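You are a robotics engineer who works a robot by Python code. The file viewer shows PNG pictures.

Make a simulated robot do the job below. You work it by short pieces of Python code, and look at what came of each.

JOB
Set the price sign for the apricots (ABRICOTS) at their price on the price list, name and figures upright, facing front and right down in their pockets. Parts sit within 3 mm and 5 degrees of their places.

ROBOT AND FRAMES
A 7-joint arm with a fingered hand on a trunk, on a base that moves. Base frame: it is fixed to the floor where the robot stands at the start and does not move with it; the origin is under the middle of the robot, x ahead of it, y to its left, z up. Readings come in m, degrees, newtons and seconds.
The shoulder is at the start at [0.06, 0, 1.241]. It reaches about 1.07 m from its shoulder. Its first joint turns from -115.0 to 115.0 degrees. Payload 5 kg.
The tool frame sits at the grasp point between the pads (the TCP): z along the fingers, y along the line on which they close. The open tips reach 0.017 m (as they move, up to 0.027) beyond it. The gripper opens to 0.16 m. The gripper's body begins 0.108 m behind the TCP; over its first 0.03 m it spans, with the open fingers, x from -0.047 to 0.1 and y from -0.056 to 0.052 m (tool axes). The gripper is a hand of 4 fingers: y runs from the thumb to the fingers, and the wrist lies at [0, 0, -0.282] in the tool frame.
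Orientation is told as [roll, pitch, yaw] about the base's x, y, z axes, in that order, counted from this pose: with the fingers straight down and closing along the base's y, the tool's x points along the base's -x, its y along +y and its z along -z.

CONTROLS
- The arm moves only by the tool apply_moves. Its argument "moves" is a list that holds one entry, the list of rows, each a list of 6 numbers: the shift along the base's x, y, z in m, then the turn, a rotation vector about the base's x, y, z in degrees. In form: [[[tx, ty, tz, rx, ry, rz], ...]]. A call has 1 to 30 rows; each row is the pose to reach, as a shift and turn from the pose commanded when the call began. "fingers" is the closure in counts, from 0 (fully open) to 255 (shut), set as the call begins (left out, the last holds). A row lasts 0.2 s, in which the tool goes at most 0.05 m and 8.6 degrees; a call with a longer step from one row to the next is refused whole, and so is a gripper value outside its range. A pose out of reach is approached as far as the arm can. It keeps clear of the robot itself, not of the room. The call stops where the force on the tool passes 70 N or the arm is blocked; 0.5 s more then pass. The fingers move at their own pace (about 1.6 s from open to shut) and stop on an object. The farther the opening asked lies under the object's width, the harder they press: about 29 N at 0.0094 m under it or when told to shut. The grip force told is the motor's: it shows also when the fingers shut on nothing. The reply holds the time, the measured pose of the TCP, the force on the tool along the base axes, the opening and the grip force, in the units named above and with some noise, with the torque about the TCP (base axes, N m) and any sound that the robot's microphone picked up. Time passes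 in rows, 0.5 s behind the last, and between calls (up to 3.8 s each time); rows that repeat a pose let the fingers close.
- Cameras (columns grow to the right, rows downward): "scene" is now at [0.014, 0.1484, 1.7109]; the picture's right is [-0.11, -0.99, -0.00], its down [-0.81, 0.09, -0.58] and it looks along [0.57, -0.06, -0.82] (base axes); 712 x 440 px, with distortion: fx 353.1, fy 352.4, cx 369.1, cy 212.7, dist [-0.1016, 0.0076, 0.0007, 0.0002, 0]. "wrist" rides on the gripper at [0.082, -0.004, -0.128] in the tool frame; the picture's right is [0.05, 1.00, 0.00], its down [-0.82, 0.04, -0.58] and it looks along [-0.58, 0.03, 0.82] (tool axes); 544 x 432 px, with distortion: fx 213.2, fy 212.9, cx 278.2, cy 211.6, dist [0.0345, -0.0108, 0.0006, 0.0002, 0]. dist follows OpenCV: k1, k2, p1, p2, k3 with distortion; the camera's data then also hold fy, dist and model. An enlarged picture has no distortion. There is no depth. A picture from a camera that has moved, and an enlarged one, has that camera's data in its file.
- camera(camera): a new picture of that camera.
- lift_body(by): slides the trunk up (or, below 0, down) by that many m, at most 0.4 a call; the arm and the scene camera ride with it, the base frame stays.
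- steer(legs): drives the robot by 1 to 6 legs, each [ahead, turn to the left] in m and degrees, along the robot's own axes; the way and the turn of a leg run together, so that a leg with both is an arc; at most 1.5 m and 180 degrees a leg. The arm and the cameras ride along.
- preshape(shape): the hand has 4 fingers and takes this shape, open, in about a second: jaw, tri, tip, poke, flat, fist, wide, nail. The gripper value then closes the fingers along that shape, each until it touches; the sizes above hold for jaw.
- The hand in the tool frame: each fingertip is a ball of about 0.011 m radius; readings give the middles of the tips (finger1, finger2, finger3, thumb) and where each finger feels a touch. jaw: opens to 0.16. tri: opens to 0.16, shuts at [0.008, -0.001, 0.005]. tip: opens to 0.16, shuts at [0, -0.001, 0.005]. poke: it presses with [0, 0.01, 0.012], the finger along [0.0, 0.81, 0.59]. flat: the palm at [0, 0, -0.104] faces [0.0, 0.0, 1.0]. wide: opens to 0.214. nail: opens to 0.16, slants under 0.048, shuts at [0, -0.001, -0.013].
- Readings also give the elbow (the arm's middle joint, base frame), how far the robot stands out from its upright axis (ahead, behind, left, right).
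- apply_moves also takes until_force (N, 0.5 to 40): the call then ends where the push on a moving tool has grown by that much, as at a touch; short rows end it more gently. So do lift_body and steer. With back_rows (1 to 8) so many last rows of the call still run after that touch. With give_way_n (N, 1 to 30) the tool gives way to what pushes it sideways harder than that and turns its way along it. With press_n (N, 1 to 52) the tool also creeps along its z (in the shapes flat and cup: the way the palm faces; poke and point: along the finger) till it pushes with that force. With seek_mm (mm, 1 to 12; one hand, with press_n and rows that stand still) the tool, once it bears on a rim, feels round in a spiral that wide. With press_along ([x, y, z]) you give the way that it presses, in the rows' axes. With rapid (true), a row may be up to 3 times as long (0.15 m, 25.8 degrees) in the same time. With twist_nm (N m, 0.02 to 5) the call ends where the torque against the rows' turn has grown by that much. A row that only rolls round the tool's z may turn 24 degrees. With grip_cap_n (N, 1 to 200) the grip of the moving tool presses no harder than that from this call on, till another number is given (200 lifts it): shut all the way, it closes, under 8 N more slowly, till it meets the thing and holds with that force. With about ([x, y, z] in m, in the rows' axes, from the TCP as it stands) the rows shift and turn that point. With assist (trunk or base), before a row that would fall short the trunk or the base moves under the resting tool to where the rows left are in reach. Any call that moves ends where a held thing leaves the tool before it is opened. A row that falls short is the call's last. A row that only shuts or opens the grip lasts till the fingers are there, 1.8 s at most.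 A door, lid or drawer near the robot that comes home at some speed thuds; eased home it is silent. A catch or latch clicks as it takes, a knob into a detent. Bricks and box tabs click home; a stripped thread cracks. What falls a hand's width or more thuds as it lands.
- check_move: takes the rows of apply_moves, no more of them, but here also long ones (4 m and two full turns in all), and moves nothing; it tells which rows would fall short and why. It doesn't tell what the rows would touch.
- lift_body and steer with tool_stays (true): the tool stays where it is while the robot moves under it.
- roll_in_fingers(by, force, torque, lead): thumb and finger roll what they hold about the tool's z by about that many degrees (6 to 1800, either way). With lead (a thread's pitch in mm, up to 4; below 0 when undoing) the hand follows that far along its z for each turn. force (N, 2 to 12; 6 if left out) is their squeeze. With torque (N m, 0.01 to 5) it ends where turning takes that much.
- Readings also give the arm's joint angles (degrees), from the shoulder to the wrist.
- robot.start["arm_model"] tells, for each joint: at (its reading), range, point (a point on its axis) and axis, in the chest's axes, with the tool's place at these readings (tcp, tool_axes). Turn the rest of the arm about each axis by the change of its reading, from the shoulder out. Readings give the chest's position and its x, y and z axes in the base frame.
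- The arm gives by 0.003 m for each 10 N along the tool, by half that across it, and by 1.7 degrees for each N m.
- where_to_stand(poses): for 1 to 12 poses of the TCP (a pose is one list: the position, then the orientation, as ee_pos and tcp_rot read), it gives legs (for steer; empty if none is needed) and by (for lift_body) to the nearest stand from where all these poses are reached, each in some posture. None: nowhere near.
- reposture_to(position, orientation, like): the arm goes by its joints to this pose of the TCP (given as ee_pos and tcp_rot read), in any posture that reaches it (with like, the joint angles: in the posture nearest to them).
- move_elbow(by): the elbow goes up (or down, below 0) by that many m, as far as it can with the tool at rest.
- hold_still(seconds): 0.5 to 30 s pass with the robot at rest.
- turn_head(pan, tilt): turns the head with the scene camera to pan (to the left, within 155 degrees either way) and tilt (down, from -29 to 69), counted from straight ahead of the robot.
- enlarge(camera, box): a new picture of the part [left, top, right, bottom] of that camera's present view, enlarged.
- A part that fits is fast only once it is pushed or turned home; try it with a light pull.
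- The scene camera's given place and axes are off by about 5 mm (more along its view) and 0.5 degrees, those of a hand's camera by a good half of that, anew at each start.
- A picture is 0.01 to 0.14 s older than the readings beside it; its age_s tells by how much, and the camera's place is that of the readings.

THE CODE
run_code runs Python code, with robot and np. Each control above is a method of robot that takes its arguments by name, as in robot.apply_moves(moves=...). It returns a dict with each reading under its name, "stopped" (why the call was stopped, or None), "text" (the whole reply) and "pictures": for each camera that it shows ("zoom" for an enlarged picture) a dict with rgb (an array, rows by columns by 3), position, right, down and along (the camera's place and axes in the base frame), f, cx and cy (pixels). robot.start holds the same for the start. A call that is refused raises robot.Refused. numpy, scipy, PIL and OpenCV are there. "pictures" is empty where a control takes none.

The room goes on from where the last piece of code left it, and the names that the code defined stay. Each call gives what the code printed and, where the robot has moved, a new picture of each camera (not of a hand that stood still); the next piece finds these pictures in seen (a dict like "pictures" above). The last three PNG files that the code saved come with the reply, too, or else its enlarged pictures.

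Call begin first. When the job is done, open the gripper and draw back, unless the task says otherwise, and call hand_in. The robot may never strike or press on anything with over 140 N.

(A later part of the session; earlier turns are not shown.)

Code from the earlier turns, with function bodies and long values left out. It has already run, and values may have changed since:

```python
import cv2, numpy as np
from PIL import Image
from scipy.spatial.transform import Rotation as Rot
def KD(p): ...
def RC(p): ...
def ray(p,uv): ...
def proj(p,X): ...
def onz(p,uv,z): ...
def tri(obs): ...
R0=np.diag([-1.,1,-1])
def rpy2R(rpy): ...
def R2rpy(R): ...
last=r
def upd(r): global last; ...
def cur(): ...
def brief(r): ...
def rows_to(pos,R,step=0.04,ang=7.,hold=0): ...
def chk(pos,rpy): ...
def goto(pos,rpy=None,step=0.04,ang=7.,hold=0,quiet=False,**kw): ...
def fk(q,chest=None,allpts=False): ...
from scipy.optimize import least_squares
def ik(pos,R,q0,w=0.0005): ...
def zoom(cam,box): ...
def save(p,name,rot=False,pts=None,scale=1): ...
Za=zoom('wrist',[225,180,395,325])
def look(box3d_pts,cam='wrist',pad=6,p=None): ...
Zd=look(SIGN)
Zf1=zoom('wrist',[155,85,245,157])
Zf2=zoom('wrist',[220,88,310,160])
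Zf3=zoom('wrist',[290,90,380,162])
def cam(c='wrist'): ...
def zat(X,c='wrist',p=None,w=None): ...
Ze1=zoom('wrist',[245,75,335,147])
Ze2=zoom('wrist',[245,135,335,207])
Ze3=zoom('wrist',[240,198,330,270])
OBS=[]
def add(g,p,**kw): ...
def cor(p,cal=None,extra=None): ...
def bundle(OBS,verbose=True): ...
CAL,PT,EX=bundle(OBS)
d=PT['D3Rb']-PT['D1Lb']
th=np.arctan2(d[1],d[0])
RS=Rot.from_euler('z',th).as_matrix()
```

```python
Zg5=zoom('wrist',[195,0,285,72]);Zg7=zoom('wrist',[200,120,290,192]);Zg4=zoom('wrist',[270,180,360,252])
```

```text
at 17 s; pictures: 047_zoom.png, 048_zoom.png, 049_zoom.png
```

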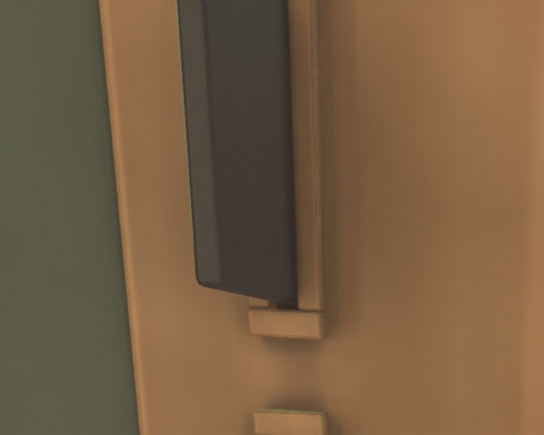

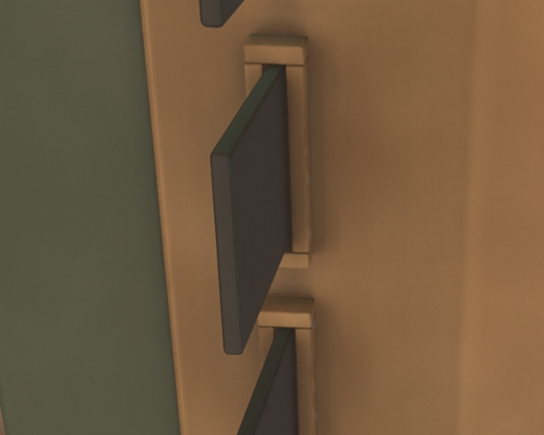

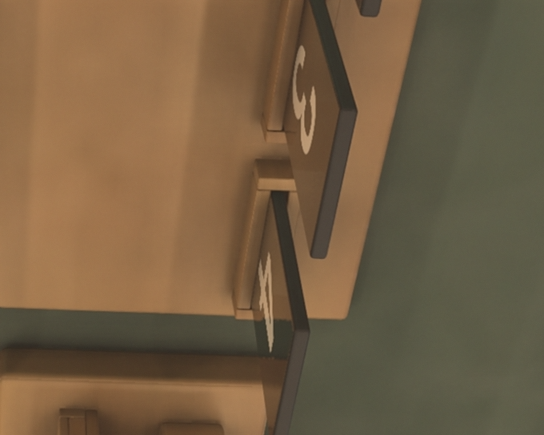

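```python
r=goto([0.46,-0.20,0.98],[0,0,60])
Wh=cam()
Zh=zoom('wrist',[150,90,400,290])
```

```text
{'stopped': None, 'ee_pos': [0.4587, -0.201, 0.9811], 'tcp_rot': [0.1, 0.4, 60.3], 'force': [-0.4, 0.0, -0.1], 'ft_torque': [-0.01, 0.0, 0.0], 'width': 0.1601, 'gripper_force': 0.0, 'joint angles': [57.8, 30.4, 36.1, 122.0, -41.5, 42.8, -161.8]}
at 20 s; pictures: scene, wrist, 052_zoom.png
```

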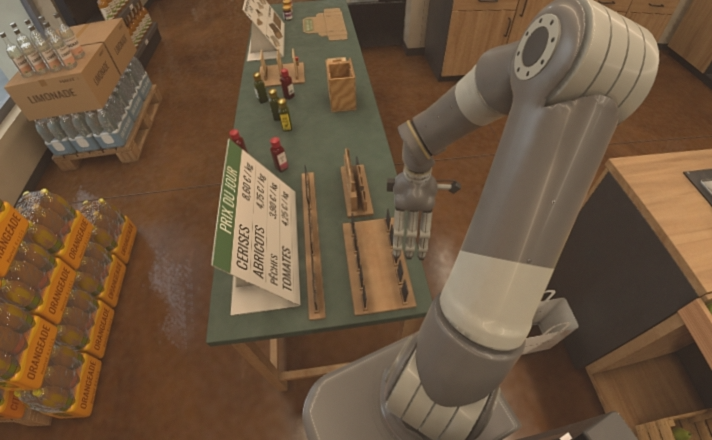

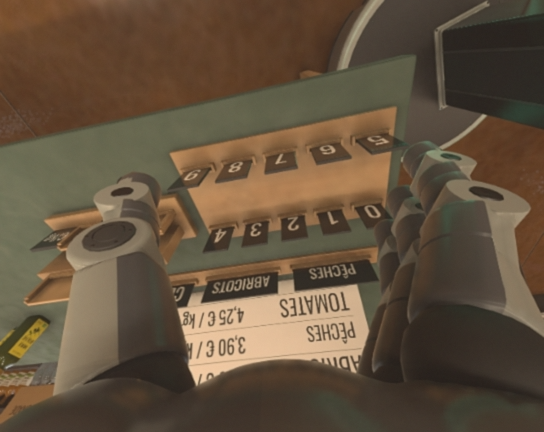

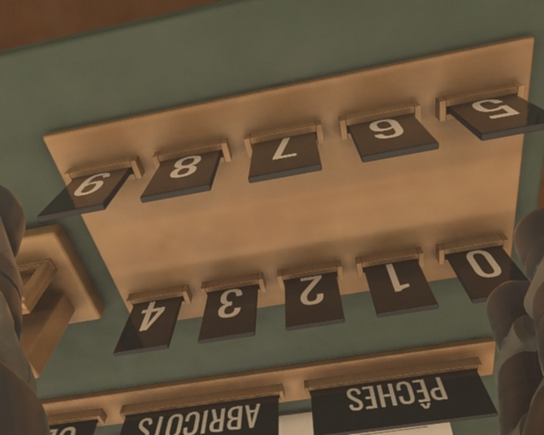

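```python
Zh5=zoom('wrist',[330,105,420,177]);Zh7=zoom('wrist',[236,128,326,200]);Zh4=zoom('wrist',[185,200,275,272])
```

```text
at 20 s; pictures: 054_zoom.png, 055_zoom.png, 056_zoom.png
```

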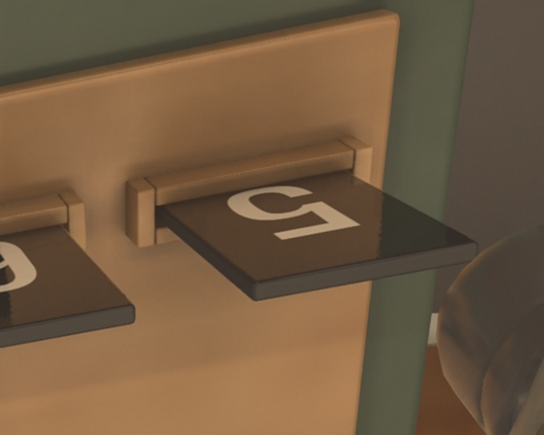

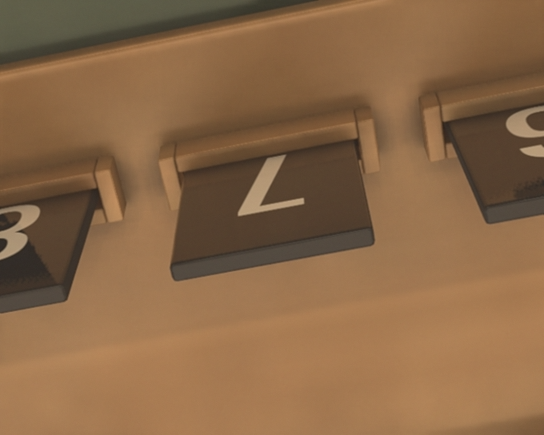

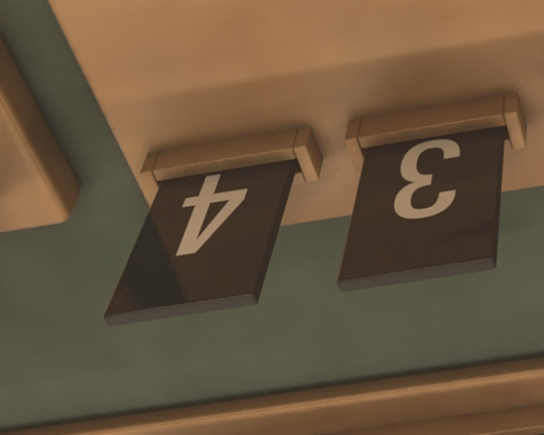

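```python
ZhA=zoom('wrist',[195,250,285,322])
```

```text
at 20 s; pictures: 057_zoom.png
```

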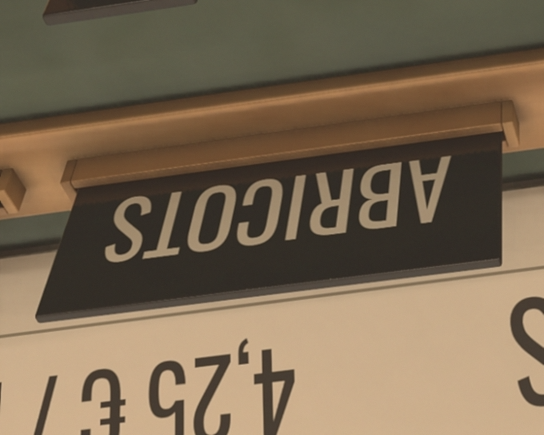

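```python
add('h',Zh5,c5Rf=(252,283),c5Rb=(256,300),c5Lf=(476,243),c5Lb=(476,258))
add('g',Zg5,c5Rf=(198,285),c5Rb=(220,288))
add('h',Zh7,c7Rf=(171,264),c7Rb=(173,281),c7Lf=(373,228),c7Lb=(374,245))
add('g',Zg7,c7Lf=(211,154),c7Lb=(229,155),c7Rf=(224,353),c7Rb=(243,353))
add('h',Zh4,c4Rf=(104,316),c4Rb=(107,326),c4Lf=(258,294),c4Lb=(258,303),c3Rf=(337,281),c3Rb=(339,292),c3Lf=(495,258),c3Lb=(495,268))
add('g',Zg4,c4Lf=(294,331),c4Lb=(309,332),c3Lf=(340,109),c3Lb=(357,110),c3Rf=(310,257),c3Rb=(326,258))
add('h',ZhA,cARf=(36,315),cARb=(38,323),cALf=(501,258),cALb=(501,266))
CAL,PT,EX=bundle(OBS)
for k,X in PT.items():
    if k[0]=='c': print(k,X,(RS.T@(X-PT['D1Lf'])*1000).round(1))
print(onz(cor(ZhA),(36,315),0.875),onz(cor(ZhA),(501,258),0.875))
r=goto([0.58,-0.10,1.02],[0,0,-16])
Wi=cam()
```

```text
cal mm/deg [1.0435 2.7515 1.5917] [-0.0357 -0.2462 -0.0033] sd [0.7084 2.4505 3.1912] [0.1419 0.1514 0.1903] rms 0.6379743693900716
extra {'a': [0.03, 0.03, 0.01, 0.03, 0.01, 0.02], 'd': [0.01, -0.05, -0.08, -0.04, 0.02, -0.01], 'e': [0.02, -0.08, -0.15, -0.02, 0.0, -0.01], 'f': [-0.06, 0.11, 0.42, 0.01, 0.06, -0.0], 'g': [0.26, 0.04, 0.07, 0.21, -0.03, 0.0], 'h': [-0.26, -0.04, -0.07, -0.09, -0.06, -0.01]}
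c3Lb [ 0.537  -0.0777  0.8752] [-143.4   49.8    7.2]
c3Lf [ 0.5352 -0.0813  0.8762] [-144.3   45.9    8.2]
c3Rb [ 0.5757 -0.088   0.8749] [-103.4   50.2    6.9]
c3Rf [ 0.5741 -0.0916  0.8753] [-104.    46.3    7.3]
c4Lb [ 0.5957 -0.0944  0.8759] [-82.4  49.4   7.9]
c4Lf [ 0.5931 -0.0979  0.8773] [-83.9  45.3   9.3]
c5Rb [ 0.3677 -0.1458  0.8758] [-288.4  -61.     7.8]
c5Rf [ 0.3668 -0.1488  0.8747] [-288.5  -64.1    6.7]
c7Lb [ 0.4478 -0.168   0.8755] [-205.4  -61.     7.5]
c7Lf [ 0.4467 -0.1711  0.8754] [-205.5  -64.3    7.4]
c7Rb [ 0.4862 -0.1785  0.8746] [-165.5  -60.9    6.6]
c7Rf [ 0.4849 -0.182   0.8751] [-165.9  -64.6    7.1]
[ 0.7192 -0.0028  0.875 ] [0.5771 0.0366 0.875 ]
{'stopped': None, 'ee_pos': [0.579, -0.1003, 1.0205], 'tcp_rot': [0.0, 0.2, -16.1], 'force': [0.0, -0.4, -0.4], 'ft_torque': [0.03, 0.02, -0.04], 'width': 0.1601, 'gripper_force': 0.0, 'joint angles': [28.4, 31.6, 21.7, 106.0, -29.7, 52.9, -86.2]}
at 23 s; pictures: scene, wrist
```

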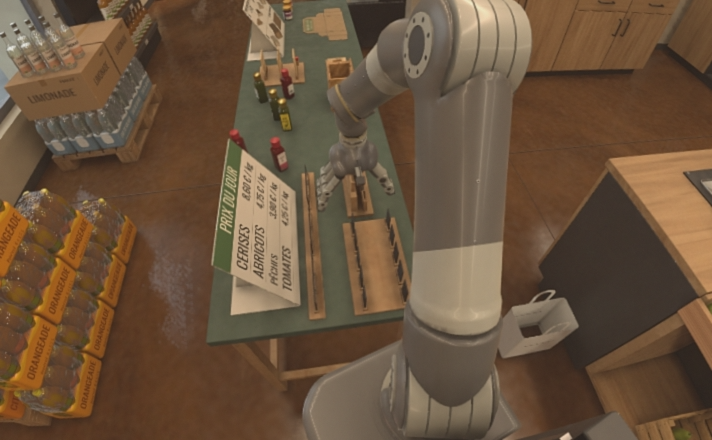

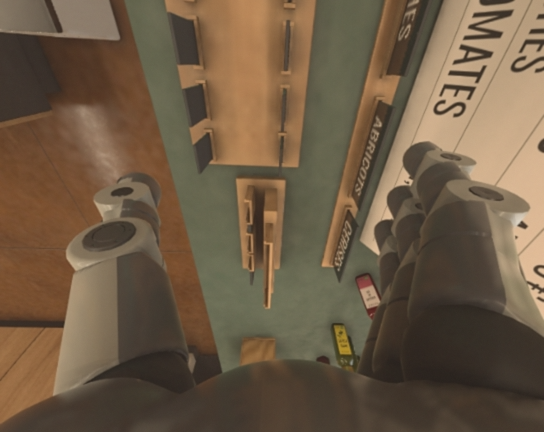

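```python
ZiA1=zoom('wrist',[345,80,435,152]);ZiA2=zoom('wrist',[320,160,410,232]);Zi4=zoom('wrist',[240,115,330,187])
```

```text
at 23 s; pictures: 061_zoom.png, 062_zoom.png, 063_zoom.png
```

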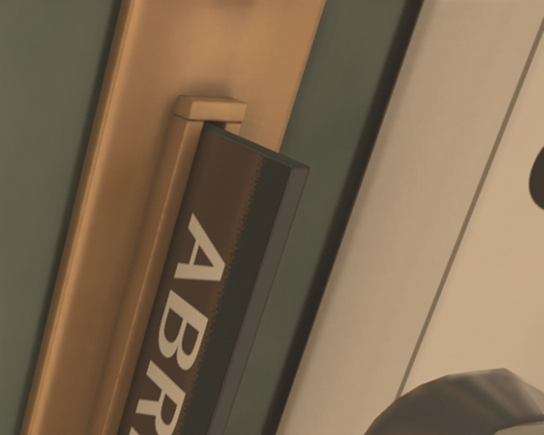

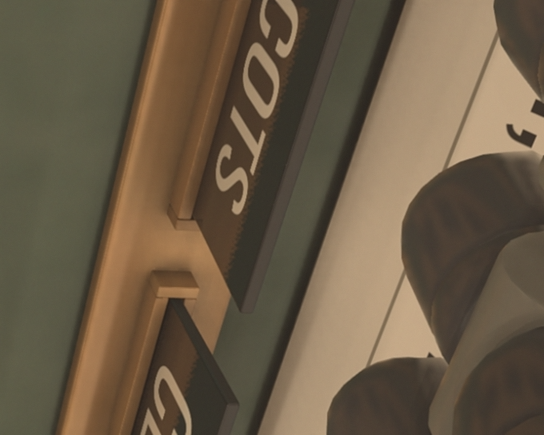

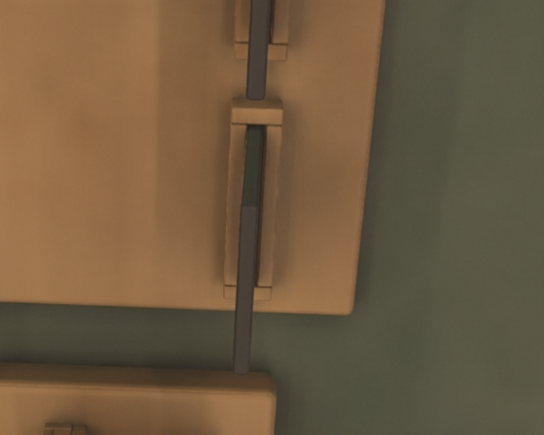

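```python
add('i',ZiA1,cALf=(292,167),cALb=(309,168))
add('i',ZiA2,cARf=(240,312),cARb=(253,313))
add('i',Zi4,c4Lf=(242,206),c4Lb=(257,207),c4Rf=(233,373),c4Rb=(249,374),c3Rf=(246,99),c3Rb=(265,100))
CAL,PT,EX=bundle(OBS)
def loc(X): return (RS.T@(np.array(X)-PT['D1Lf'])*1000).round(1)
for k,X in PT.items():
    if k[:2] in('cA','c4','D1','NL','NR','D3'): print(k,X,loc(X))
print('list foot',loc(onz(cor(ZiA1),(345,220),0.80)),loc(onz(cor(ZiA2),(335,220),0.80)))
goto([0.62,-0.22,1.05],[0,0,-16])
r=upd(robot.preshape(shape='tip'));print(r['text'])
r=upd(robot.apply_moves(moves=[[[0]*6]*3],fingers=235));print(r['text'])
Sx=cam('scene')
zz=zat([0.62,-0.22,1.12],'scene',Sx,w=170)
```

```text
cal mm/deg [1.2188 4.4234 2.0533] [-0.0279 -0.1518 -0.2486] sd [0.6714 2.8702 3.7211] [0.1331 0.145  0.194 ] rms 0.6960380896553524
extra {'a': [0.0, 0.07, 0.03, 0.04, -0.02, 0.03], 'd': [-0.02, -0.03, -0.07, -0.04, 0.01, -0.0], 'e': [0.0, -0.39, -0.2, -0.02, 0.06, 0.01], 'f': [0.01, 0.21, 0.38, -0.01, 0.03, -0.02], 'g': [0.14, -0.14, 0.09, 0.17, 0.05, 0.0], 'h': [-0.26, 0.02, -0.13, -0.06, -0.19, -0.01], 'i': [0.05, 0.11, 0.03, 0.01, -0.06, -0.01]}
D1Lb [ 0.6644 -0.1612  0.8704] [ 0.1  3.4 -0.5]
D1Lf [ 0.6634 -0.1645  0.8709] [0. 0. 0.]
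D1Rb [ 0.7094 -0.1738  0.8703] [46.8  3.3 -0.6]
D1Rf [ 0.7083 -0.1772  0.8708] [46.7 -0.2 -0.1]
D3Lb [ 0.7779 -0.1934  0.8707] [118.1   2.7  -0.2]
D3Lf [ 0.777  -0.1971  0.8704] [118.1  -1.1  -0.5]
D3Rb [ 0.8224 -0.2059  0.8711] [164.3   2.5   0.2]
D3Rf [ 0.8217 -0.2095  0.8709] [164.5  -1.2  -0. ]
NLb [ 0.6979 -0.1352  0.9358] [25.5 37.4 64.9]
NLf [ 0.6968 -0.1387  0.9362] [25.3 33.7 65.3]
NRb [ 0.8476 -0.1775  0.9373] [181.   36.5  66.4]
NRf [ 0.8473 -0.1813  0.937 ] [181.7  32.8  66.1]
c4Lb [ 0.5933 -0.0962  0.8807] [-85.8  47.1   9.8]
c4Lf [ 0.5921 -0.0993  0.8808] [-86.   43.8   9.9]
c4Rb [ 0.6308 -0.1066  0.8805] [-46.8  47.1   9.6]
c4Rf [ 0.6294 -0.11    0.8807] [-47.3  43.5   9.8]
cALb [0.5786 0.0408 0.8758] [-136.5  175.2    4.9]
cALf [0.5777 0.0379 0.8752] [-136.6  172.2    4.3]
cARb [0.7207 0.0013 0.875 ] [ 11.  175.1   4.1]
cARf [ 0.7198 -0.0017  0.8744] [ 10.9 172.    3.5]
list foot [-113.9  226.4  -70.9] [ 26.  229.  -70.9]
{'stopped': None, 'ee_pos': [0.6209, -0.2204, 1.0496], 'tcp_rot': [0.3, -0.3, -15.8], 'force': [0.4, 0.6, -0.5], 'ft_torque': [0.0, 0.02, -0.03], 'width': 0.1601, 'gripper_force': 0.0, 'joint angles': [35.8, 37.6, 19.9, 89.9, -31.9, 64.2, -102.9]}
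clock: 24.8
ee_pos: [0.6212, -0.2204, 1.0494]
tcp_rot: [0.0, -0.4, -16.0]
force: [-0.3, 0.0, 0.1]
ft_torque: [0.01, 0.01, 0.03]
width: 0.1601
gripper_force: 0.2
shape: tip
fingertips: [[0.0305, 0.1235, -0.0147], [0.0001, 0.0904, 0.0068], [-0.03, 0.1245, -0.014], [-0.0002, -0.0933, 0.0042]]
joint angles: [35.7, 37.5, 19.9, 90.0, -32.0, 64.0, -102.6]
elbow: [0.2849, -0.1442, 1.5244]
trunk travel left (down, up): [-0.85, 0.14]
robot x, y, heading: [0.0028, -0.0016, 0.1]
stands out: [0.698, 0.302, 0.345, 0.345]
chest position: [0.0004, 0.0005, 1.2405]
chest axes: [[1.0, 0.0, -0.0001], [0.0, 1.0, 0.0], [0.0001, 0.0, 1.0]]
head pan, tilt: [-25.1, 52.1]
clock: 28.1
ee_pos: [0.6212, -0.2204, 1.0494]
tcp_rot: [0.0, -0.4, -16.0]
force: [0.2, 0.1, 0.0]
mean force: [-0.04, -0.02, 0.0]
ft_torque: [-0.01, -0.02, -0.01]
width: 0.0133
gripper_force: 0.0
shape: tip
fingertips: [[0.0305, 0.1235, -0.0147], [-0.0009, 0.0166, 0.0057], [-0.0301, 0.124, -0.0155], [0.0003, -0.0184, 0.0045]]
joint angles: [35.7, 37.5, 19.9, 90.0, -32.0, 64.0, -102.6]
elbow: [0.2849, -0.1442, 1.5244]
joints allow a turn about the tool's z of: [360.0, -80.0]
trunk travel left (down, up): [-0.85, 0.14]
robot x, y, heading: [0.0028, -0.0016, 0.1]
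stands out: [0.698, 0.302, 0.345, 0.345]
chest position: [0.0004, 0.0005, 1.2405]
chest axes: [[1.0, 0.0, -0.0001], [0.0, 1.0, 0.0], [0.0001, 0.0, 1.0]]
head pan, tilt: [-25.1, 52.1]
at 28 s; pictures: scene, wrist, 068_zoom.png
```

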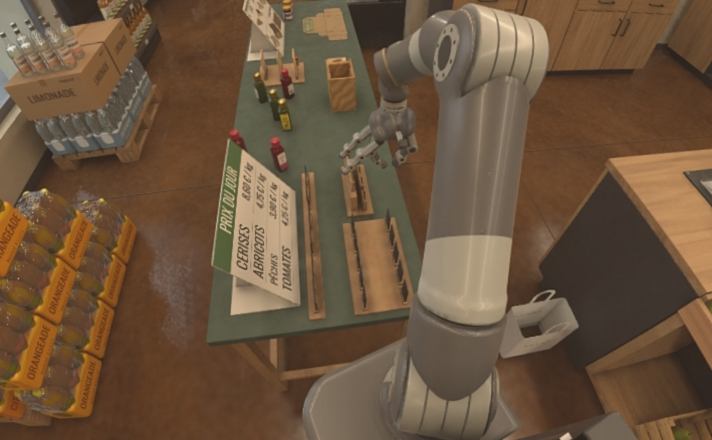

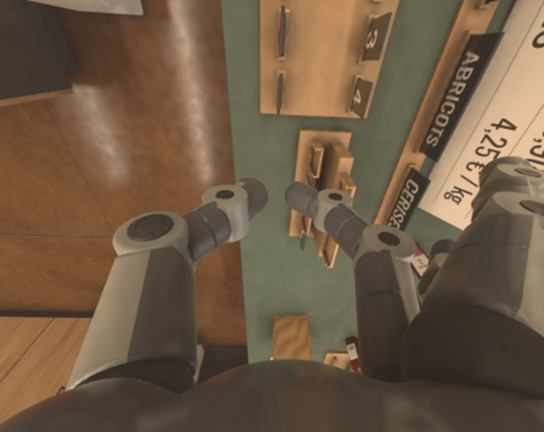

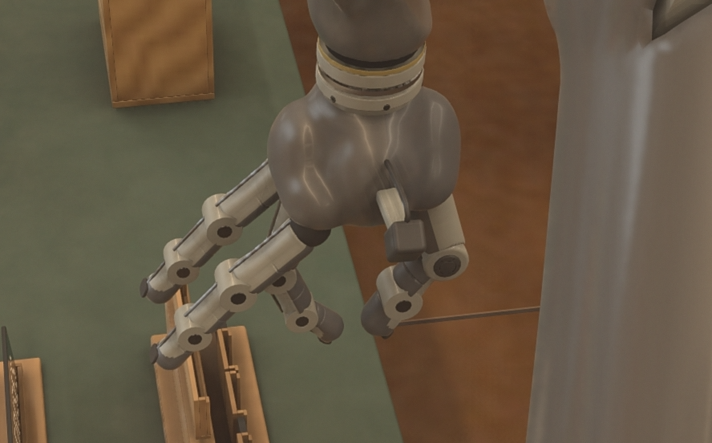

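```python
goto([0.62,-0.42,1.05],[0,0,-16])
r=upd(robot.apply_moves(moves=[[[0]*6]*3],fingers=249));print(r['width'],r['fingertips'])
Wp=cam()
Zp1=zoom('wrist',[105,150,285,294]);Zp2=zoom('wrist',[255,150,435,294])
def tool_of(p):
    pos,R=cur(); q=dict(p)
    q['position']=R.T@(np.array(p['position'])-pos)
    for k in('right','down','along'): q[k]=R.T@np.array(p[k])
    return q
def onx(p,uv,x):
    o,d=ray(p,uv); return o+d*(x-o[0])/d[0]
Tp=tool_of(Wp);print({k:Tp[k] for k in('position','right','down','along')})
print(proj(Tp,r['fingertips']))
def grid(p,name):
    im=cv2.resize(p['rgb'],None,fx=2,fy=2,interpolation=cv2.INTER_CUBIC);Image.fromarray(im).save(name)
# rectified view of the plane x=0 (tool)
def rect(T,x,name,y0=-0.08,y1=0.08,z0=-0.08,z1=0.025,s=6000):
    ys=np.arange(y0,y1,1/s);zs=np.arange(z0,z1,1/s);Y,Z=np.meshgrid(ys,zs)
    uv=proj(T,np.c_[np.full(Y.size,x),Y.ravel(),Z.ravel()]).reshape(*Y.shape,2).astype(np.float32)
    im=cv2.remap(T['rgb'],uv[...,0],uv[...,1],cv2.INTER_CUBIC)
    for y in np.arange(-0.08,0.081,0.01):
        c=int((y-y0)*s);cv2.line(im,(c,0),(c,im.shape[0]),(0,255,255) if abs(y)<1e-6 else (0,120,120),1);cv2.putText(im,str(int(round(y*1000))),(c+2,12),0,0.4,(255,255,0))
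    for z in np.arange(-0.08,0.025,0.01):
        c=int((z-z0)*s);cv2.line(im,(0,c),(im.shape[1],c),(0,255,255) if abs(z)<1e-6 else (0,120,120),1);cv2.putText(im,str(int(round(z*1000))),(2,c-2),0,0.4,(255,255,0))
    Image.fromarray(im).save(name)
Zp=zoom('wrist',[105,130,435,394])
rect(tool_of(cor(Zp)),0.011,'prof11.png');rect(tool_of(cor(Zp)),0.0,'prof0.png')
```

```text
{'stopped': None, 'ee_pos': [0.6191, -0.4191, 1.052], 'tcp_rot': [0.0, 0.0, -15.8], 'force': [-1.1, 1.2, -0.2], 'ft_torque': [-0.04, 0.04, -0.01], 'width': 0.0132, 'gripper_force': 0.0, 'joint angles': [45.3, 51.5, 16.0, 63.2, -36.0, 79.2, -126.5]}
0.0036 [[0.0298, 0.1239, -0.0143], [0.0003, 0.0116, 0.0064], [-0.0306, 0.1243, -0.0144], [-0.0004, -0.0142, 0.004]]
{'position': array([ 0.0828, -0.0044, -0.1266]), 'right': array([0.0513, 0.9987, 0.0011]), 'down': array([-0.8161,  0.0425, -0.5765]), 'along': array([-0.5758,  0.0286,  0.8171])}
[[495.8805 184.0104]
 [294.4302 199.8435]
 [444.1941 256.6616]
 [259.0197 200.8526]]
at 31 s; pictures: scene, wrist, prof11.png, prof0.png
```

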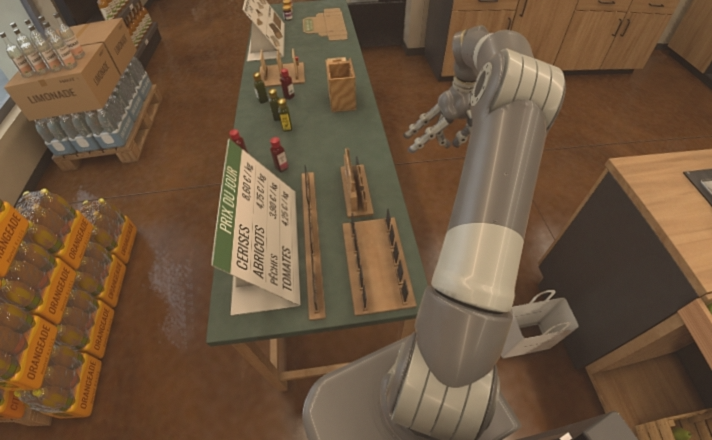

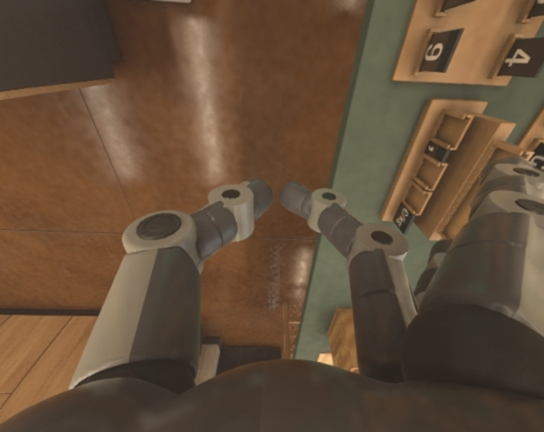

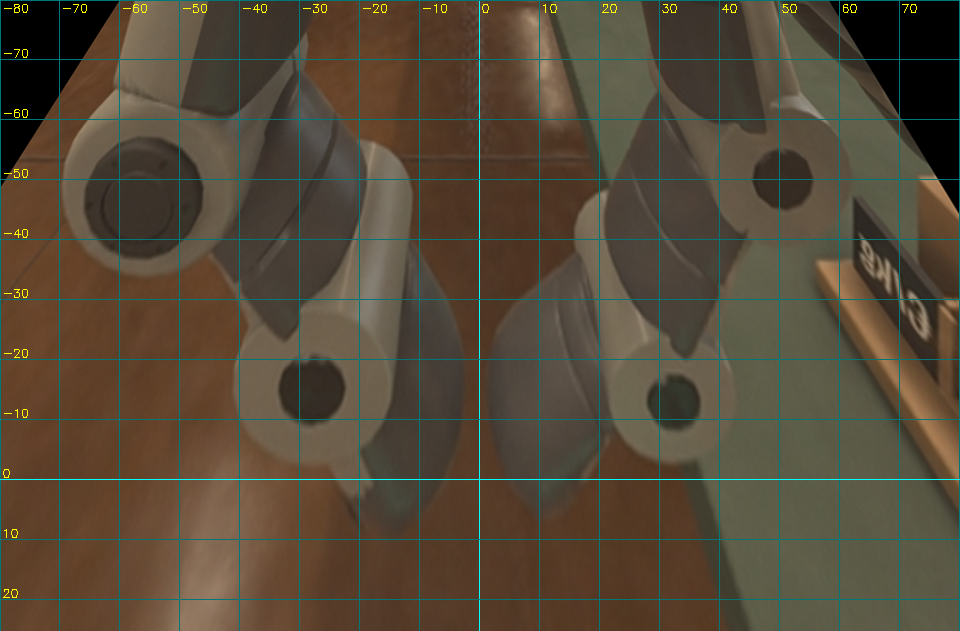

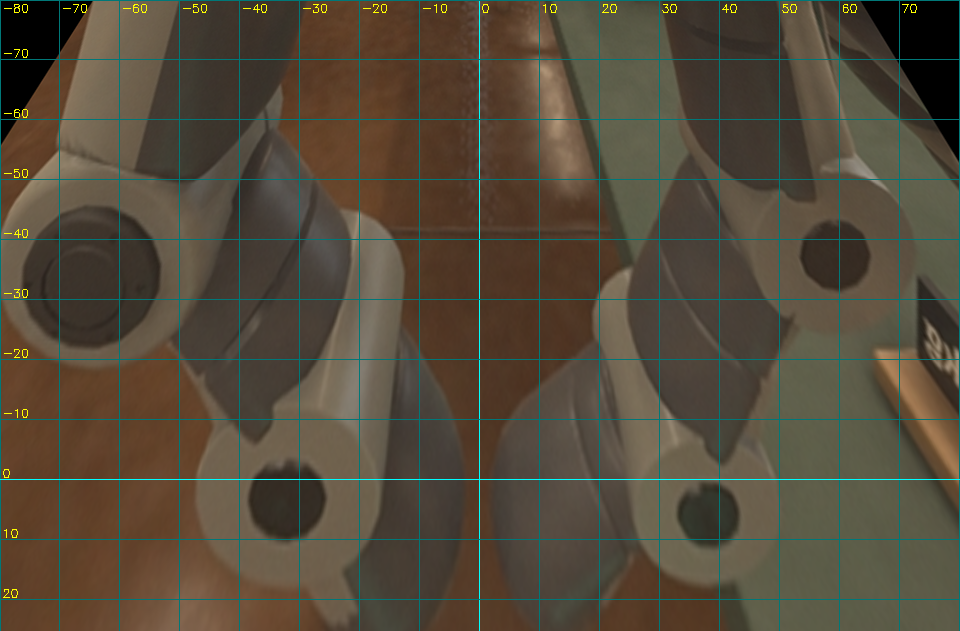

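```python
YAW=-15.5
RS=Rot.from_euler('z',YAW,degrees=True).as_matrix();OS=np.array([0.6625,-0.1643,0.])
def S(u,v,z): return OS+RS@np.array([u,v,z])/1000.
def loc(X): return ((np.array(X)-OS)@RS*1000).round(2)
def RH(tilt=0,pitch=0,yaw=0):
    # tilt>0: wrist leans to the front (-v); pitch>0: wrist leans to +u
    return RS@Rot.from_euler('xyz',[tilt,pitch,yaw],degrees=True).as_matrix()@R0
def ang(R=None):
    R=cur()[1] if R is None else R
    return Rot.from_matrix(RS.T@R@R0.T).as_euler('xyz',degrees=True).round(2)
print(RS.T@RH(10)[:,2])
def still(t=0.8): return upd(robot.hold_still(seconds=t))
def tips():
    p,R=cur();return loc(p+np.array(last['fingertips'])@R.T)
def st():
    print('tcp',loc(cur()[0]),'ang',ang(),'F',(RS.T@np.array(last.get('mean force',last['force']))).round(2),'w',last['width'],'g',last['gripper_force'],'stop',last['stopped'],[l for l in last['text'].split('\n') if 'touch' in l or 'sound' in l or 'hear' in l])
def go(u,v,z,R=None,settle=True,**kw):
    r=goto(S(u,v,z),R,quiet=True,**kw)
    if r['stopped']: print('STOPPED',r['stopped'])
    if settle: still(0.6)
    st();return r
for k in ('c7Lf','c7Rb','c5Rf','c4Lf','c4Rb','cALf','cARb','NLf','NRf','D1Lf','D3Rf'): print(k,loc(PT[k]))
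go(-186,-74,1000,RH())
go(-186,-74,915,RH())
print(tips())
```

```text
[ 0.      0.1736 -0.9848]
c7Lf [-206.19  -63.88  879.79]
c7Rb [-166.87  -60.68  879.06]
c5Rf [-287.78  -63.35  879.1 ]
c4Lf [-85.16  43.81 880.81]
c4Rb [-45.96  47.1  880.48]
cALf [-135.78  172.16  875.16]
cARb [ 11.82 175.17 875.03]
NLf [ 26.18  33.78 936.22]
NRf [182.61  33.02 936.99]
D1Lf [  0.91   0.06 870.89]
D3Rf [165.45  -1.07 870.87]
tcp [-186.23  -74.27  998.8 ] ang [ 0.  -0.1 -0.3] F [ 0.26  0.15 -0.14] w 0.0036 g 0.0 stop None []
tcp [-185.85  -73.75  913.5 ] ang [0.  0.  0.1] F [0.11 0.04 0.38] w 0.0036 g 0.1 stop None []
[[-215.77   51.1   928.1 ]
 [-186.17  -62.15  907.1 ]
 [-155.67   52.    928.1 ]
 [-185.43  -87.95  909.5 ]]
at 35 s; pictures: scene, wrist
```

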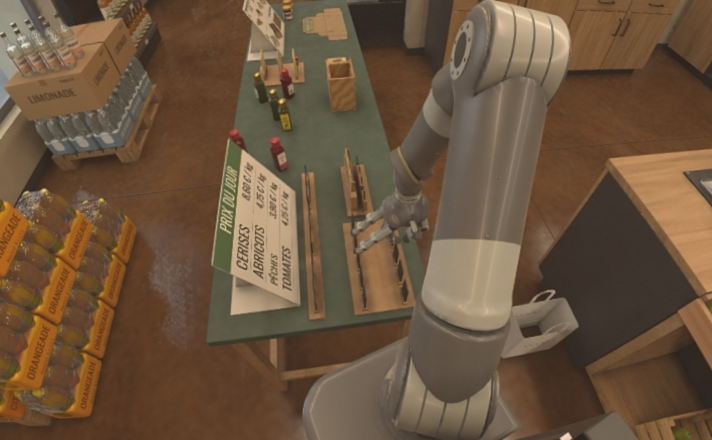

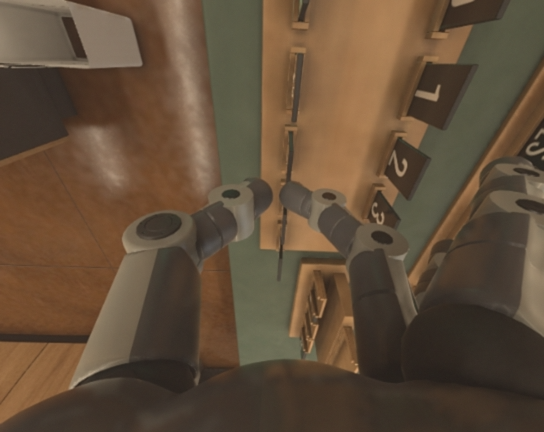

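```python
def creep(d,step=0.001,f=1.5,rot=(0,0,0),**kw):
    # d in sign frame mm
    D=RS@np.array(d,float)/1000; n=int(min(30,max(1,np.ceil(np.linalg.norm(D)/step))))
    rv=RS@np.array(rot,float)
    rows=[list(map(float,np.r_[D*i/n,rv*i/n])) for i in range(1,n+1)]
    if f: kw['until_force']=f
    r=upd(robot.apply_moves(moves=[rows],**kw));st();return r
creep([0,0,-9],step=0.003)
r=creep([0,0,-16],step=0.0008)
print(r['text']);print(tips())
still(0.8);st();print(tips())
Wt=cam();Zt=zoom('wrist',[240,150,330,222])
for i in range(3):
    creep([0,0,1],f=None);still(0.6);st();print(tips()[1])
creep([0,0,20],step=0.01,f=None)
```

```text
tcp [-186.16  -74.14  904.6 ] ang [-0.   0.1  0.1] F [ 0.7   0.09 -0.5 ] w 0.0036 g 0.0 stop None []
tcp [-186.91  -72.17  892.9 ] ang [0.  0.  0.1] F [ 0.73 -0.01 -0.5 ] w 0.0036 g 0.1 stop stopped in row 19: the force on the tool changed by as much as was asked; the commanded pose now lies on the row's line, as far along as the tool got ['touch: [-, [-0.0012, 0.0103, 0.0168], -, -]']
clock: 40.5
ee_pos: [0.4631, -0.1839, 0.8929]
tcp_rot: [0.0, 0.0, -15.4]
force: [0.7, -0.2, -0.5]
ft_torque: [0.04, 0.01, -0.03]
width: 0.0036
gripper_force: 0.1
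shape: tip
fingertips: [[0.0297, 0.1249, -0.0146], [0.0003, 0.0116, 0.0064], [-0.0304, 0.1257, -0.0146], [-0.0004, -0.0142, 0.004]]
touch: [-, [-0.0012, 0.0103, 0.0168], -, -]
joint angles: [37.5, 37.9, 14.5, 121.8, -30.2, 26.5, -85.5]
elbow: [0.2813, -0.1569, 1.523]
joints allow a turn about the tool's z of: [350.0, -110.0]
trunk travel left (down, up): [-0.85, 0.14]
robot x, y, heading: [0.0028, -0.0016, 0.1]
stands out: [0.539, 0.302, 0.345, 0.345]
chest position: [0.0008, -0.0006, 1.2401]
chest axes: [[1.0, 0.0, 0.0], [0.0, 1.0, 0.0], [0.0, 0.0, 1.0]]
head pan, tilt: [-25.1, 52.1]
stopped in row 19: the force on the tool changed by as much as was asked; the commanded pose now lies on the row's line, as far along as the tool got
[[-216.83   52.67  907.5 ]
 [-187.23  -60.58  886.5 ]
 [-156.73   53.58  907.5 ]
 [-186.49  -86.37  888.9 ]]
tcp [-186.91  -72.17  893.  ] ang [0.  0.  0.1] F [ 0.07 -0.05  1.36] w 0.0045 g 0.1 stop None ['touch: [-, [-0.0011, 0.0106, 0.0182], -, -]']
[[-216.83   52.67  907.6 ]
 [-186.53  -59.37  886.1 ]
 [-156.73   53.58  907.6 ]
 [-186.49  -86.37  889.  ]]
tcp [-186.24  -72.72  893.3 ] ang [0.  0.  0.1] F [ 0.27 -0.24 -0.9 ] w 0.0037 g 0.0 stop None []
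tcp [-186.14  -72.69  893.3 ] ang [0.  0.  0.1] F [-0.07 -0.24 -0.08] w 0.0035 g 0.1 stop None []
[-185.67  -59.79  886.6 ]
tcp [-187.93  -72.98  893.9 ] ang [0.  0.  0.1] F [-0.34  0.11  0.5 ] w 0.0035 g 0.1 stop None []
tcp [-187.84  -72.95  893.8 ] ang [0.  0.  0.1] F [-0.11 -0.38  0.14] w 0.0035 g 0.1 stop None []
[-187.36  -60.05  887.1 ]
tcp [-186.56  -72.7   894.8 ] ang [0.  0.  0.1] F [ 1.59 -0.49  0.1 ] w 0.0035 g 0.0 stop None []
tcp [-186.58  -72.6   894.7 ] ang [0.  0.  0.1] F [-0.44 -0.08  0.02] w 0.0035 g 0.1 stop None []
[-186.11  -59.7   888.  ]
tcp [-187.39  -73.45  914.5 ] ang [0.  0.  0.1] F [ 0.05  0.95 -0.2 ] w 0.0035 g 0.1 stop None []
at 45 s; pictures: scene, wrist, 086_zoom.png
```

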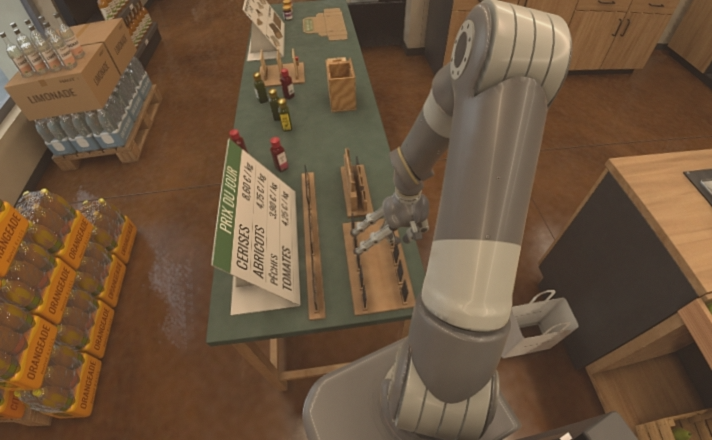

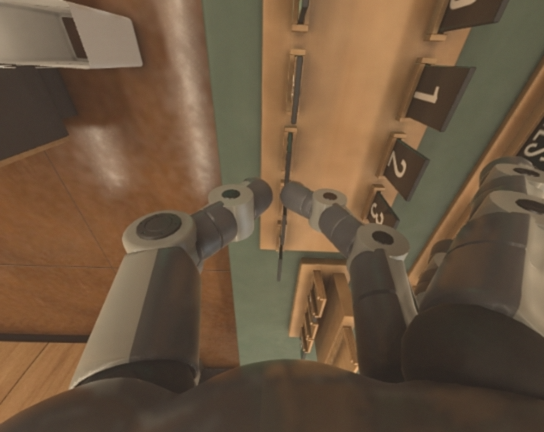

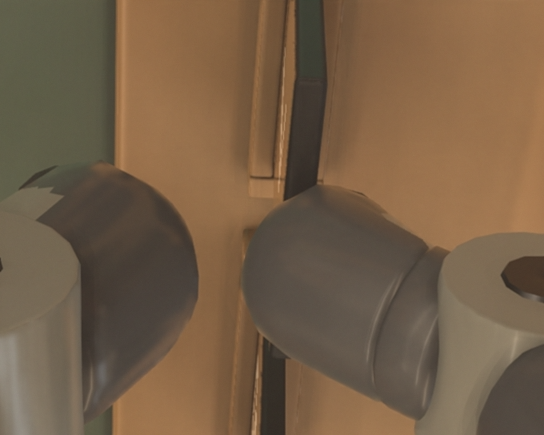

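```python
ref=None
X=S(-206,-62,875.5)
for i in range(8):
    d=[0,0,0] if i<4 else [0,0,0.001*(-1)**i]
    upd(robot.apply_moves(moves=[[d+[0,0,0]]*2]));still(0.6)
    z=zoom('wrist',[255,30,345,102]);g=cv2.cvtColor(z['rgb'],cv2.COLOR_RGB2GRAY).astype(np.float32)
    if ref is None: ref=g;uv0=proj(z,X)[0];yx=(int(uv0[1]),int(uv0[0]));print(uv0);tm=g[max(0,yx[0]-50):yx[0]+50,yx[1]-50:yx[1]+50];o=(yx[1]-50,max(0,yx[0]-50))
    m=cv2.matchTemplate(g,tm,cv2.TM_CCOEFF_NORMED);_,mx,_,l=cv2.minMaxLoc(m)
    print(loc(cur()[0]),ang(),'cam',loc(z['position']),'pred',(proj(z,X)[0]-uv0).round(1),'seen',np.array(l)-o,round(mx,3))
```

```text
[233.351  770.1993]
Traceback (most recent call last):
  File "code26", line 9, in <module>
    m=cv2.matchTemplate(g,tm,cv2.TM_CCOEFF_NORMED);_,mx,_,l=cv2.minMaxLoc(m)
cv2.error: OpenCV(4.12.0) /io/opencv/modules/imgproc/src/templmatch.cpp:587: error: (-215:Assertion failed) corr.rows <= img.rows + templ.rows - 1 && corr.cols <= img.cols + templ.cols - 1 in function 'crossCorr'
at 46 s; pictures: scene, wrist, 097_zoom.png
```

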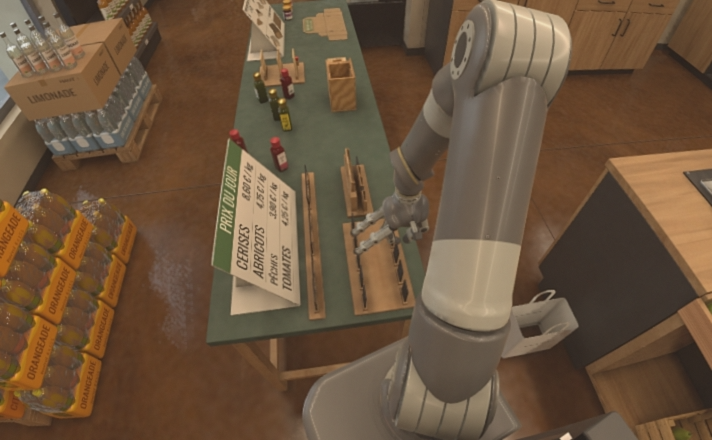

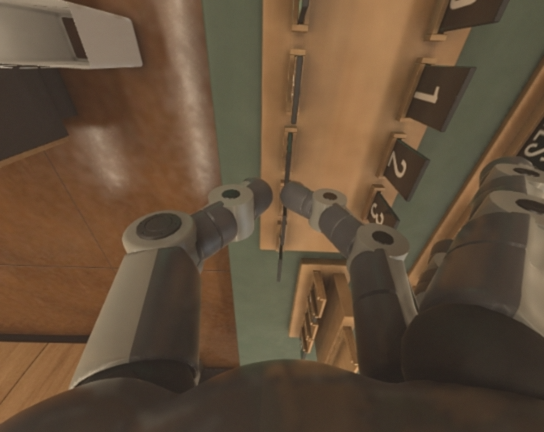

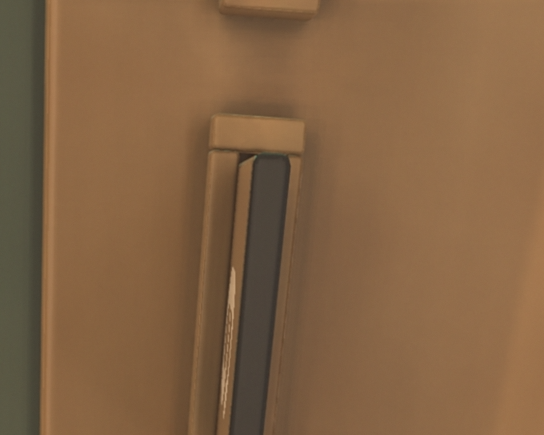

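```python
ref=None
X=S(-267,-62,875.5)
for i in range(8):
    d=[0,0,0] if i<4 else [0,0,0.001*(-1)**i]
    upd(robot.apply_moves(moves=[[d+[0,0,0]]*2]));still(0.6)
    z=zoom('wrist',[255,30,345,102]);g=cv2.cvtColor(z['rgb'],cv2.COLOR_RGB2GRAY).astype(np.float32)
    if ref is None: ref=g;uv0=proj(z,X)[0];print(uv0);tm=g[145:200,240:300];o=(240,145)
    m=cv2.matchTemplate(g,tm,cv2.TM_CCOEFF_NORMED);_,mx,_,l=cv2.minMaxLoc(m)
    print(loc(cur()[0]),ang(),'cam',loc(z['position']),'pred',(proj(z,X)[0]-uv0).round(1),'seen',np.array(l)-o,round(mx,3))
Image.fromarray(z['rgb'][:100,:100]).save('tmp.png')
```

```text
[288.6703 217.3064]
[-187.41  -73.35  914.3 ] [0.  0.  0.1] cam [-269.77  -77.62 1041.4 ] pred [0. 0.] seen [0 0] 1.0
[-187.41  -73.35  914.3 ] [0.  0.  0.1] cam [-269.77  -77.62 1041.4 ] pred [-0.1 -0. ] seen [0 0] 0.998
[-187.41  -73.35  914.3 ] [0.  0.  0.1] cam [-269.77  -77.62 1041.4 ] pred [-0.1 -0.1] seen [0 0] 0.998
[-187.41  -73.35  914.3 ] [0.  0.  0.1] cam [-269.77  -77.62 1041.4 ] pred [-0.1 -0. ] seen [0 0] 0.998
[-188.06  -73.64  914.4 ] [0.  0.  0.1] cam [-269.57  -77.97 1043.3 ] pred [ 1.8 -3.6] seen [-1 -1] 0.987
[-188.03  -73.73  914.4 ] [0.  0.  0.1] cam [-269.57  -77.97 1043.3 ] pred [ 1.9 -3.6] seen [-1  0] 0.983
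[-187.37  -73.13  917.5 ] [0.  0.  0.1] cam [-269.61  -77.05 1043.5 ] pred [-7.2 -1.9] seen [-1 -1] 0.987
[-187.37  -73.13  917.5 ] [0.  0.  0.1] cam [-269.61  -77.05 1043.5 ] pred [-7.2 -1.9] seen [-1 -1] 0.986
at 55 s; pictures: scene, wrist, tmp.png
```

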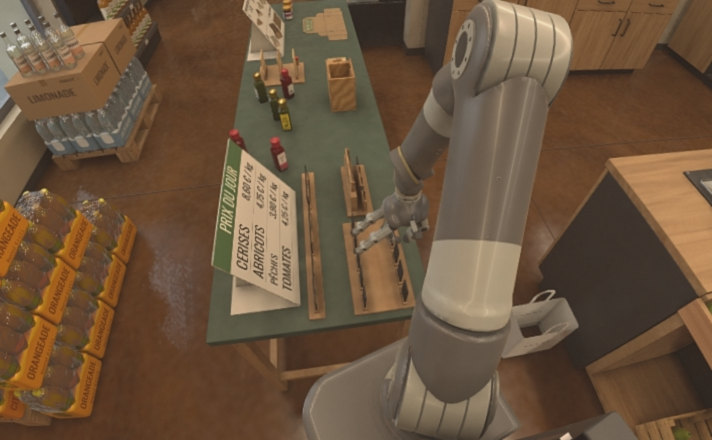

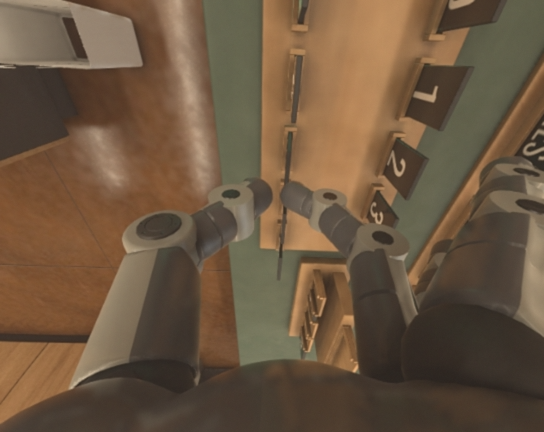

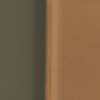

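```python
def bundle(OBS,ps=0.0008,pr=0.002,zfix={}):
    names=sorted({o[2] for o in OBS});names=[n for n in names if len({o[0] for o in OBS if o[2]==n})>1]
    O=[o for o in OBS if o[2] in names];gs=sorted({o[0] for o in O})
    X0=np.array([tri([(o[1],o[3]) for o in O if o[2]==n])[0] for n in names])
    pics={}
    for o in O: pics.setdefault(id(o[1]),(o[0],o[1],[],[]));pics[id(o[1])][2].append(names.index(o[2]));pics[id(o[1])][3].append(o[3])
    def f(x):
        cal=x[:6];ex=x[6:6+6*len(gs)].reshape(-1,6);X=x[6+6*len(gs):].reshape(-1,3);res=[]
        for g,p,idx,uv in pics.values():
            res.append(((proj(cor(p,cal,ex[gs.index(g)]),X[idx])-np.array(uv))/1.2).ravel())
        res.append(cal/np.r_[[0.003]*3,[0.005]*3]);res.append((ex/np.r_[[ps]*3,[pr]*3]).ravel())
        res.append(np.array([(X[names.index(k),2]-z)/0.0015 for k,z in zfix.items()]))
        return np.concatenate(res)
    s=least_squares(f,np.r_[np.zeros(6+6*len(gs)),X0.ravel()],x_scale=0.001)
    cov=np.linalg.inv(s.jac.T@s.jac)
    X=s.x[6+6*len(gs):].reshape(-1,3)
    print('cal mm/deg',s.x[:3]*1000,np.degrees(s.x[3:6]),'sd',np.sqrt(np.diag(cov))[:3]*1000,np.degrees(np.sqrt(np.diag(cov))[3:6]),'rms',np.sqrt(np.mean(s.fun**2)))
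    print('extra',dict(zip(gs,(s.x[6:6+6*len(gs)].reshape(-1,6)*np.r_[[1000]*3,[57.3]*3]).round(2).tolist())))
    return s.x[:6],dict(zip(names,X)),dict(zip(gs,s.x[6:6+6*len(gs)].reshape(-1,6)))
# rails (r) and lips (l): top faces; o outer, i inner; b back, f front
add('f',Zf1,r1Lob=(117,307),r1Lib=(130,308),r1Lif=(135,332),l1Lif=(162,343),l1Lof=(132,343),r1Rib=(359,317),r1Rob=(374,317),l1Rif=(350,352),l1Rof=(380,352),rNLob=(52,191),rNLib=(71,192),rNLif=(79,231),lNLif=(119,249),lNLof=(76,248))
add('f',Zf2,r2Lib=(113,306),r2Lif=(116,330),l2Lif=(133,341),r2Rib=(335,317),r2Rif=(335,341),l2Rif=(319,350),l2Rof=(349,351),r3Lib=(382,318),r3Lif=(381,343),l3Lif=(395,352))
add('f',Zf3,r3Rib=(180,317),r3Rif=(177,341),l3Rif=(157,351),l3Rof=(185,351),rNRib=(433,219),rNRif=(427,257),lNRif=(390,273),lNRof=(430,274))
add('e',Ze1,r1Lob=(199,58),r1Lib=(198,79),r1Lif=(168,78),l1Lif=(150,94),l1Lof=(151,55),r1Rib=(185,340),r1Rob=(185,355),l1Rif=(144,317),l1Rof=(143,347),rNLob=(449,340),rNLib=(446,362),rNLif=(411,361),lNLif=(385,374),lNLof=(387,331))
add('e',Ze2,r2Lib=(177,123),r2Lif=(153,122),l2Lif=(139,128),r2Rib=(169,311),r2Rif=(146,310),l2Rif=(134,291),l2Rof=(133,314),r3Lib=(166,347),r3Lif=(145,346),l3Lif=(132,349))
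add('e',Ze3,r3Rib=(189,120),r3Rif=(169,119),l3Rif=(157,101),l3Rof=(157,119),rNRib=(349,391),rNRif=(326,390),lNRif=(311,368),lNRof=(310,387))
CAL,PT,EX=bundle(OBS,zfix={k:0.8755 for k in('c7Lf','c7Lb','c7Rf','c7Rb')})
for k,X in PT.items(): print(k,loc(X))
```

```text
cal mm/deg [1.5441 1.6263 3.3786] [ 0.1704 -0.1262 -0.1378] sd [0.7917 1.0287 1.7992] [0.1333 0.1563 0.2052] rms 0.4945344912740195
extra {'a': [0.07, 0.24, -0.33, 0.01, -0.0, 0.05], 'd': [0.07, -0.12, -0.42, -0.04, 0.02, -0.04], 'e': [-0.12, -0.52, -0.53, 0.0, 0.02, -0.03], 'f': [-0.02, 0.4, 1.28, 0.05, 0.04, 0.03], 'g': [0.41, -0.51, 0.25, 0.04, 0.04, 0.01], 'h': [-0.72, 0.03, -0.77, -0.08, -0.09, 0.0], 'i': [0.3, 0.47, 0.39, 0.05, -0.04, -0.05]}
D1Lb [  0.27   3.48 867.82]
D1Lf [  0.2    0.07 868.44]
D1Rb [ 47.12   3.42 867.25]
D1Rf [ 46.98  -0.12 867.9 ]
D2Lb [ 68.51   2.99 867.64]
D2Lf [ 68.51  -0.74 867.19]
D2Rb [115.32   3.23 867.49]
D2Rf [115.31  -0.67 867.51]
D3Lb [118.91   2.9  867.41]
D3Lf [118.91  -0.89 867.13]
D3Rb [165.34   2.92 867.86]
D3Rf [165.67  -0.89 867.49]
ERb [214.93  -1.06 864.13]
ERf [215.15  -6.55 864.16]
NLb [ 25.43  37.75 932.53]
NLf [ 25.26  34.04 933.  ]
NRb [182.4   37.4  933.93]
NRf [183.29  33.6  933.3 ]
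PLb [  4.38  42.75 888.22]
PRf [203.35  23.09 890.34]
c3Lb [-144.92   48.26  875.95]
c3Lf [-145.73   44.34  876.89]
c3Rb [-105.95   48.09  876.31]
c3Rf [-106.24   44.33  876.47]
c4Lb [-84.5   47.58 876.75]
c4Lf [-85.08  44.23 877.12]
c4Rb [-45.24  47.61 876.63]
c4Rf [-45.72  43.98 876.83]
c5Rb [-288.53  -60.92  875.97]
c5Rf [-288.58  -64.03  874.73]
c7Lb [-206.33  -61.18  875.89]
c7Lf [-206.47  -64.46  875.75]
c7Rb [-166.98  -61.17  875.14]
c7Rf [-167.31  -64.84  875.67]
cALb [-135.77  176.28  872.09]
cALf [-135.88  173.24  871.45]
cARb [ 12.67 176.45 871.77]
cARf [ 12.59 173.28 871.11]
l1Lif [  5.91  -8.01 864.9 ]
l1Lof [  0.34  -8.07 865.17]
l1Rif [ 41.32  -8.09 865.38]
l1Rof [ 46.8   -8.13 864.63]
l2Lif [ 73.93  -8.36 864.15]
l2Rif [109.68  -8.5  864.71]
l2Rof [115.46  -8.6  864.31]
l3Lif [124.38  -8.6  863.93]
l3Rif [159.91  -8.98 864.9 ]
l3Rof [165.36  -8.86 864.68]
lNLif [ 30.92  26.31 929.99]
lNLof [ 25.21  26.02 929.84]
lNRif [177.58  25.14 930.19]
lNRof [182.93  25.34 930.52]
r1Lib [  3.04  -0.36 868.71]
r1Lif [  3.04  -4.99 868.7 ]
r1Lob [  0.22  -0.45 867.77]
r1Rib [ 44.45  -0.63 867.62]
r1Rob [ 47.16  -0.54 867.46]
r2Lib [ 71.16  -0.85 867.63]
r2Lif [ 71.36  -5.49 867.16]
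r2Rib [112.49  -1.02 867.84]
r2Rif [112.7   -5.79 867.32]
r3Lib [121.4   -1.13 867.47]
r3Lif [121.43  -5.76 867.49]
r3Rib [162.66  -1.28 868.17]
r3Rif [162.88  -5.96 867.77]
rNLib [ 27.95  33.86 933.23]
rNLif [ 27.93  29.16 933.57]
rNLob [ 25.27  33.83 932.71]
rNRib [180.42  33.05 933.32]
rNRif [180.97  28.22 932.98]
at 55 s; pictures: none, as the robot has not moved
```

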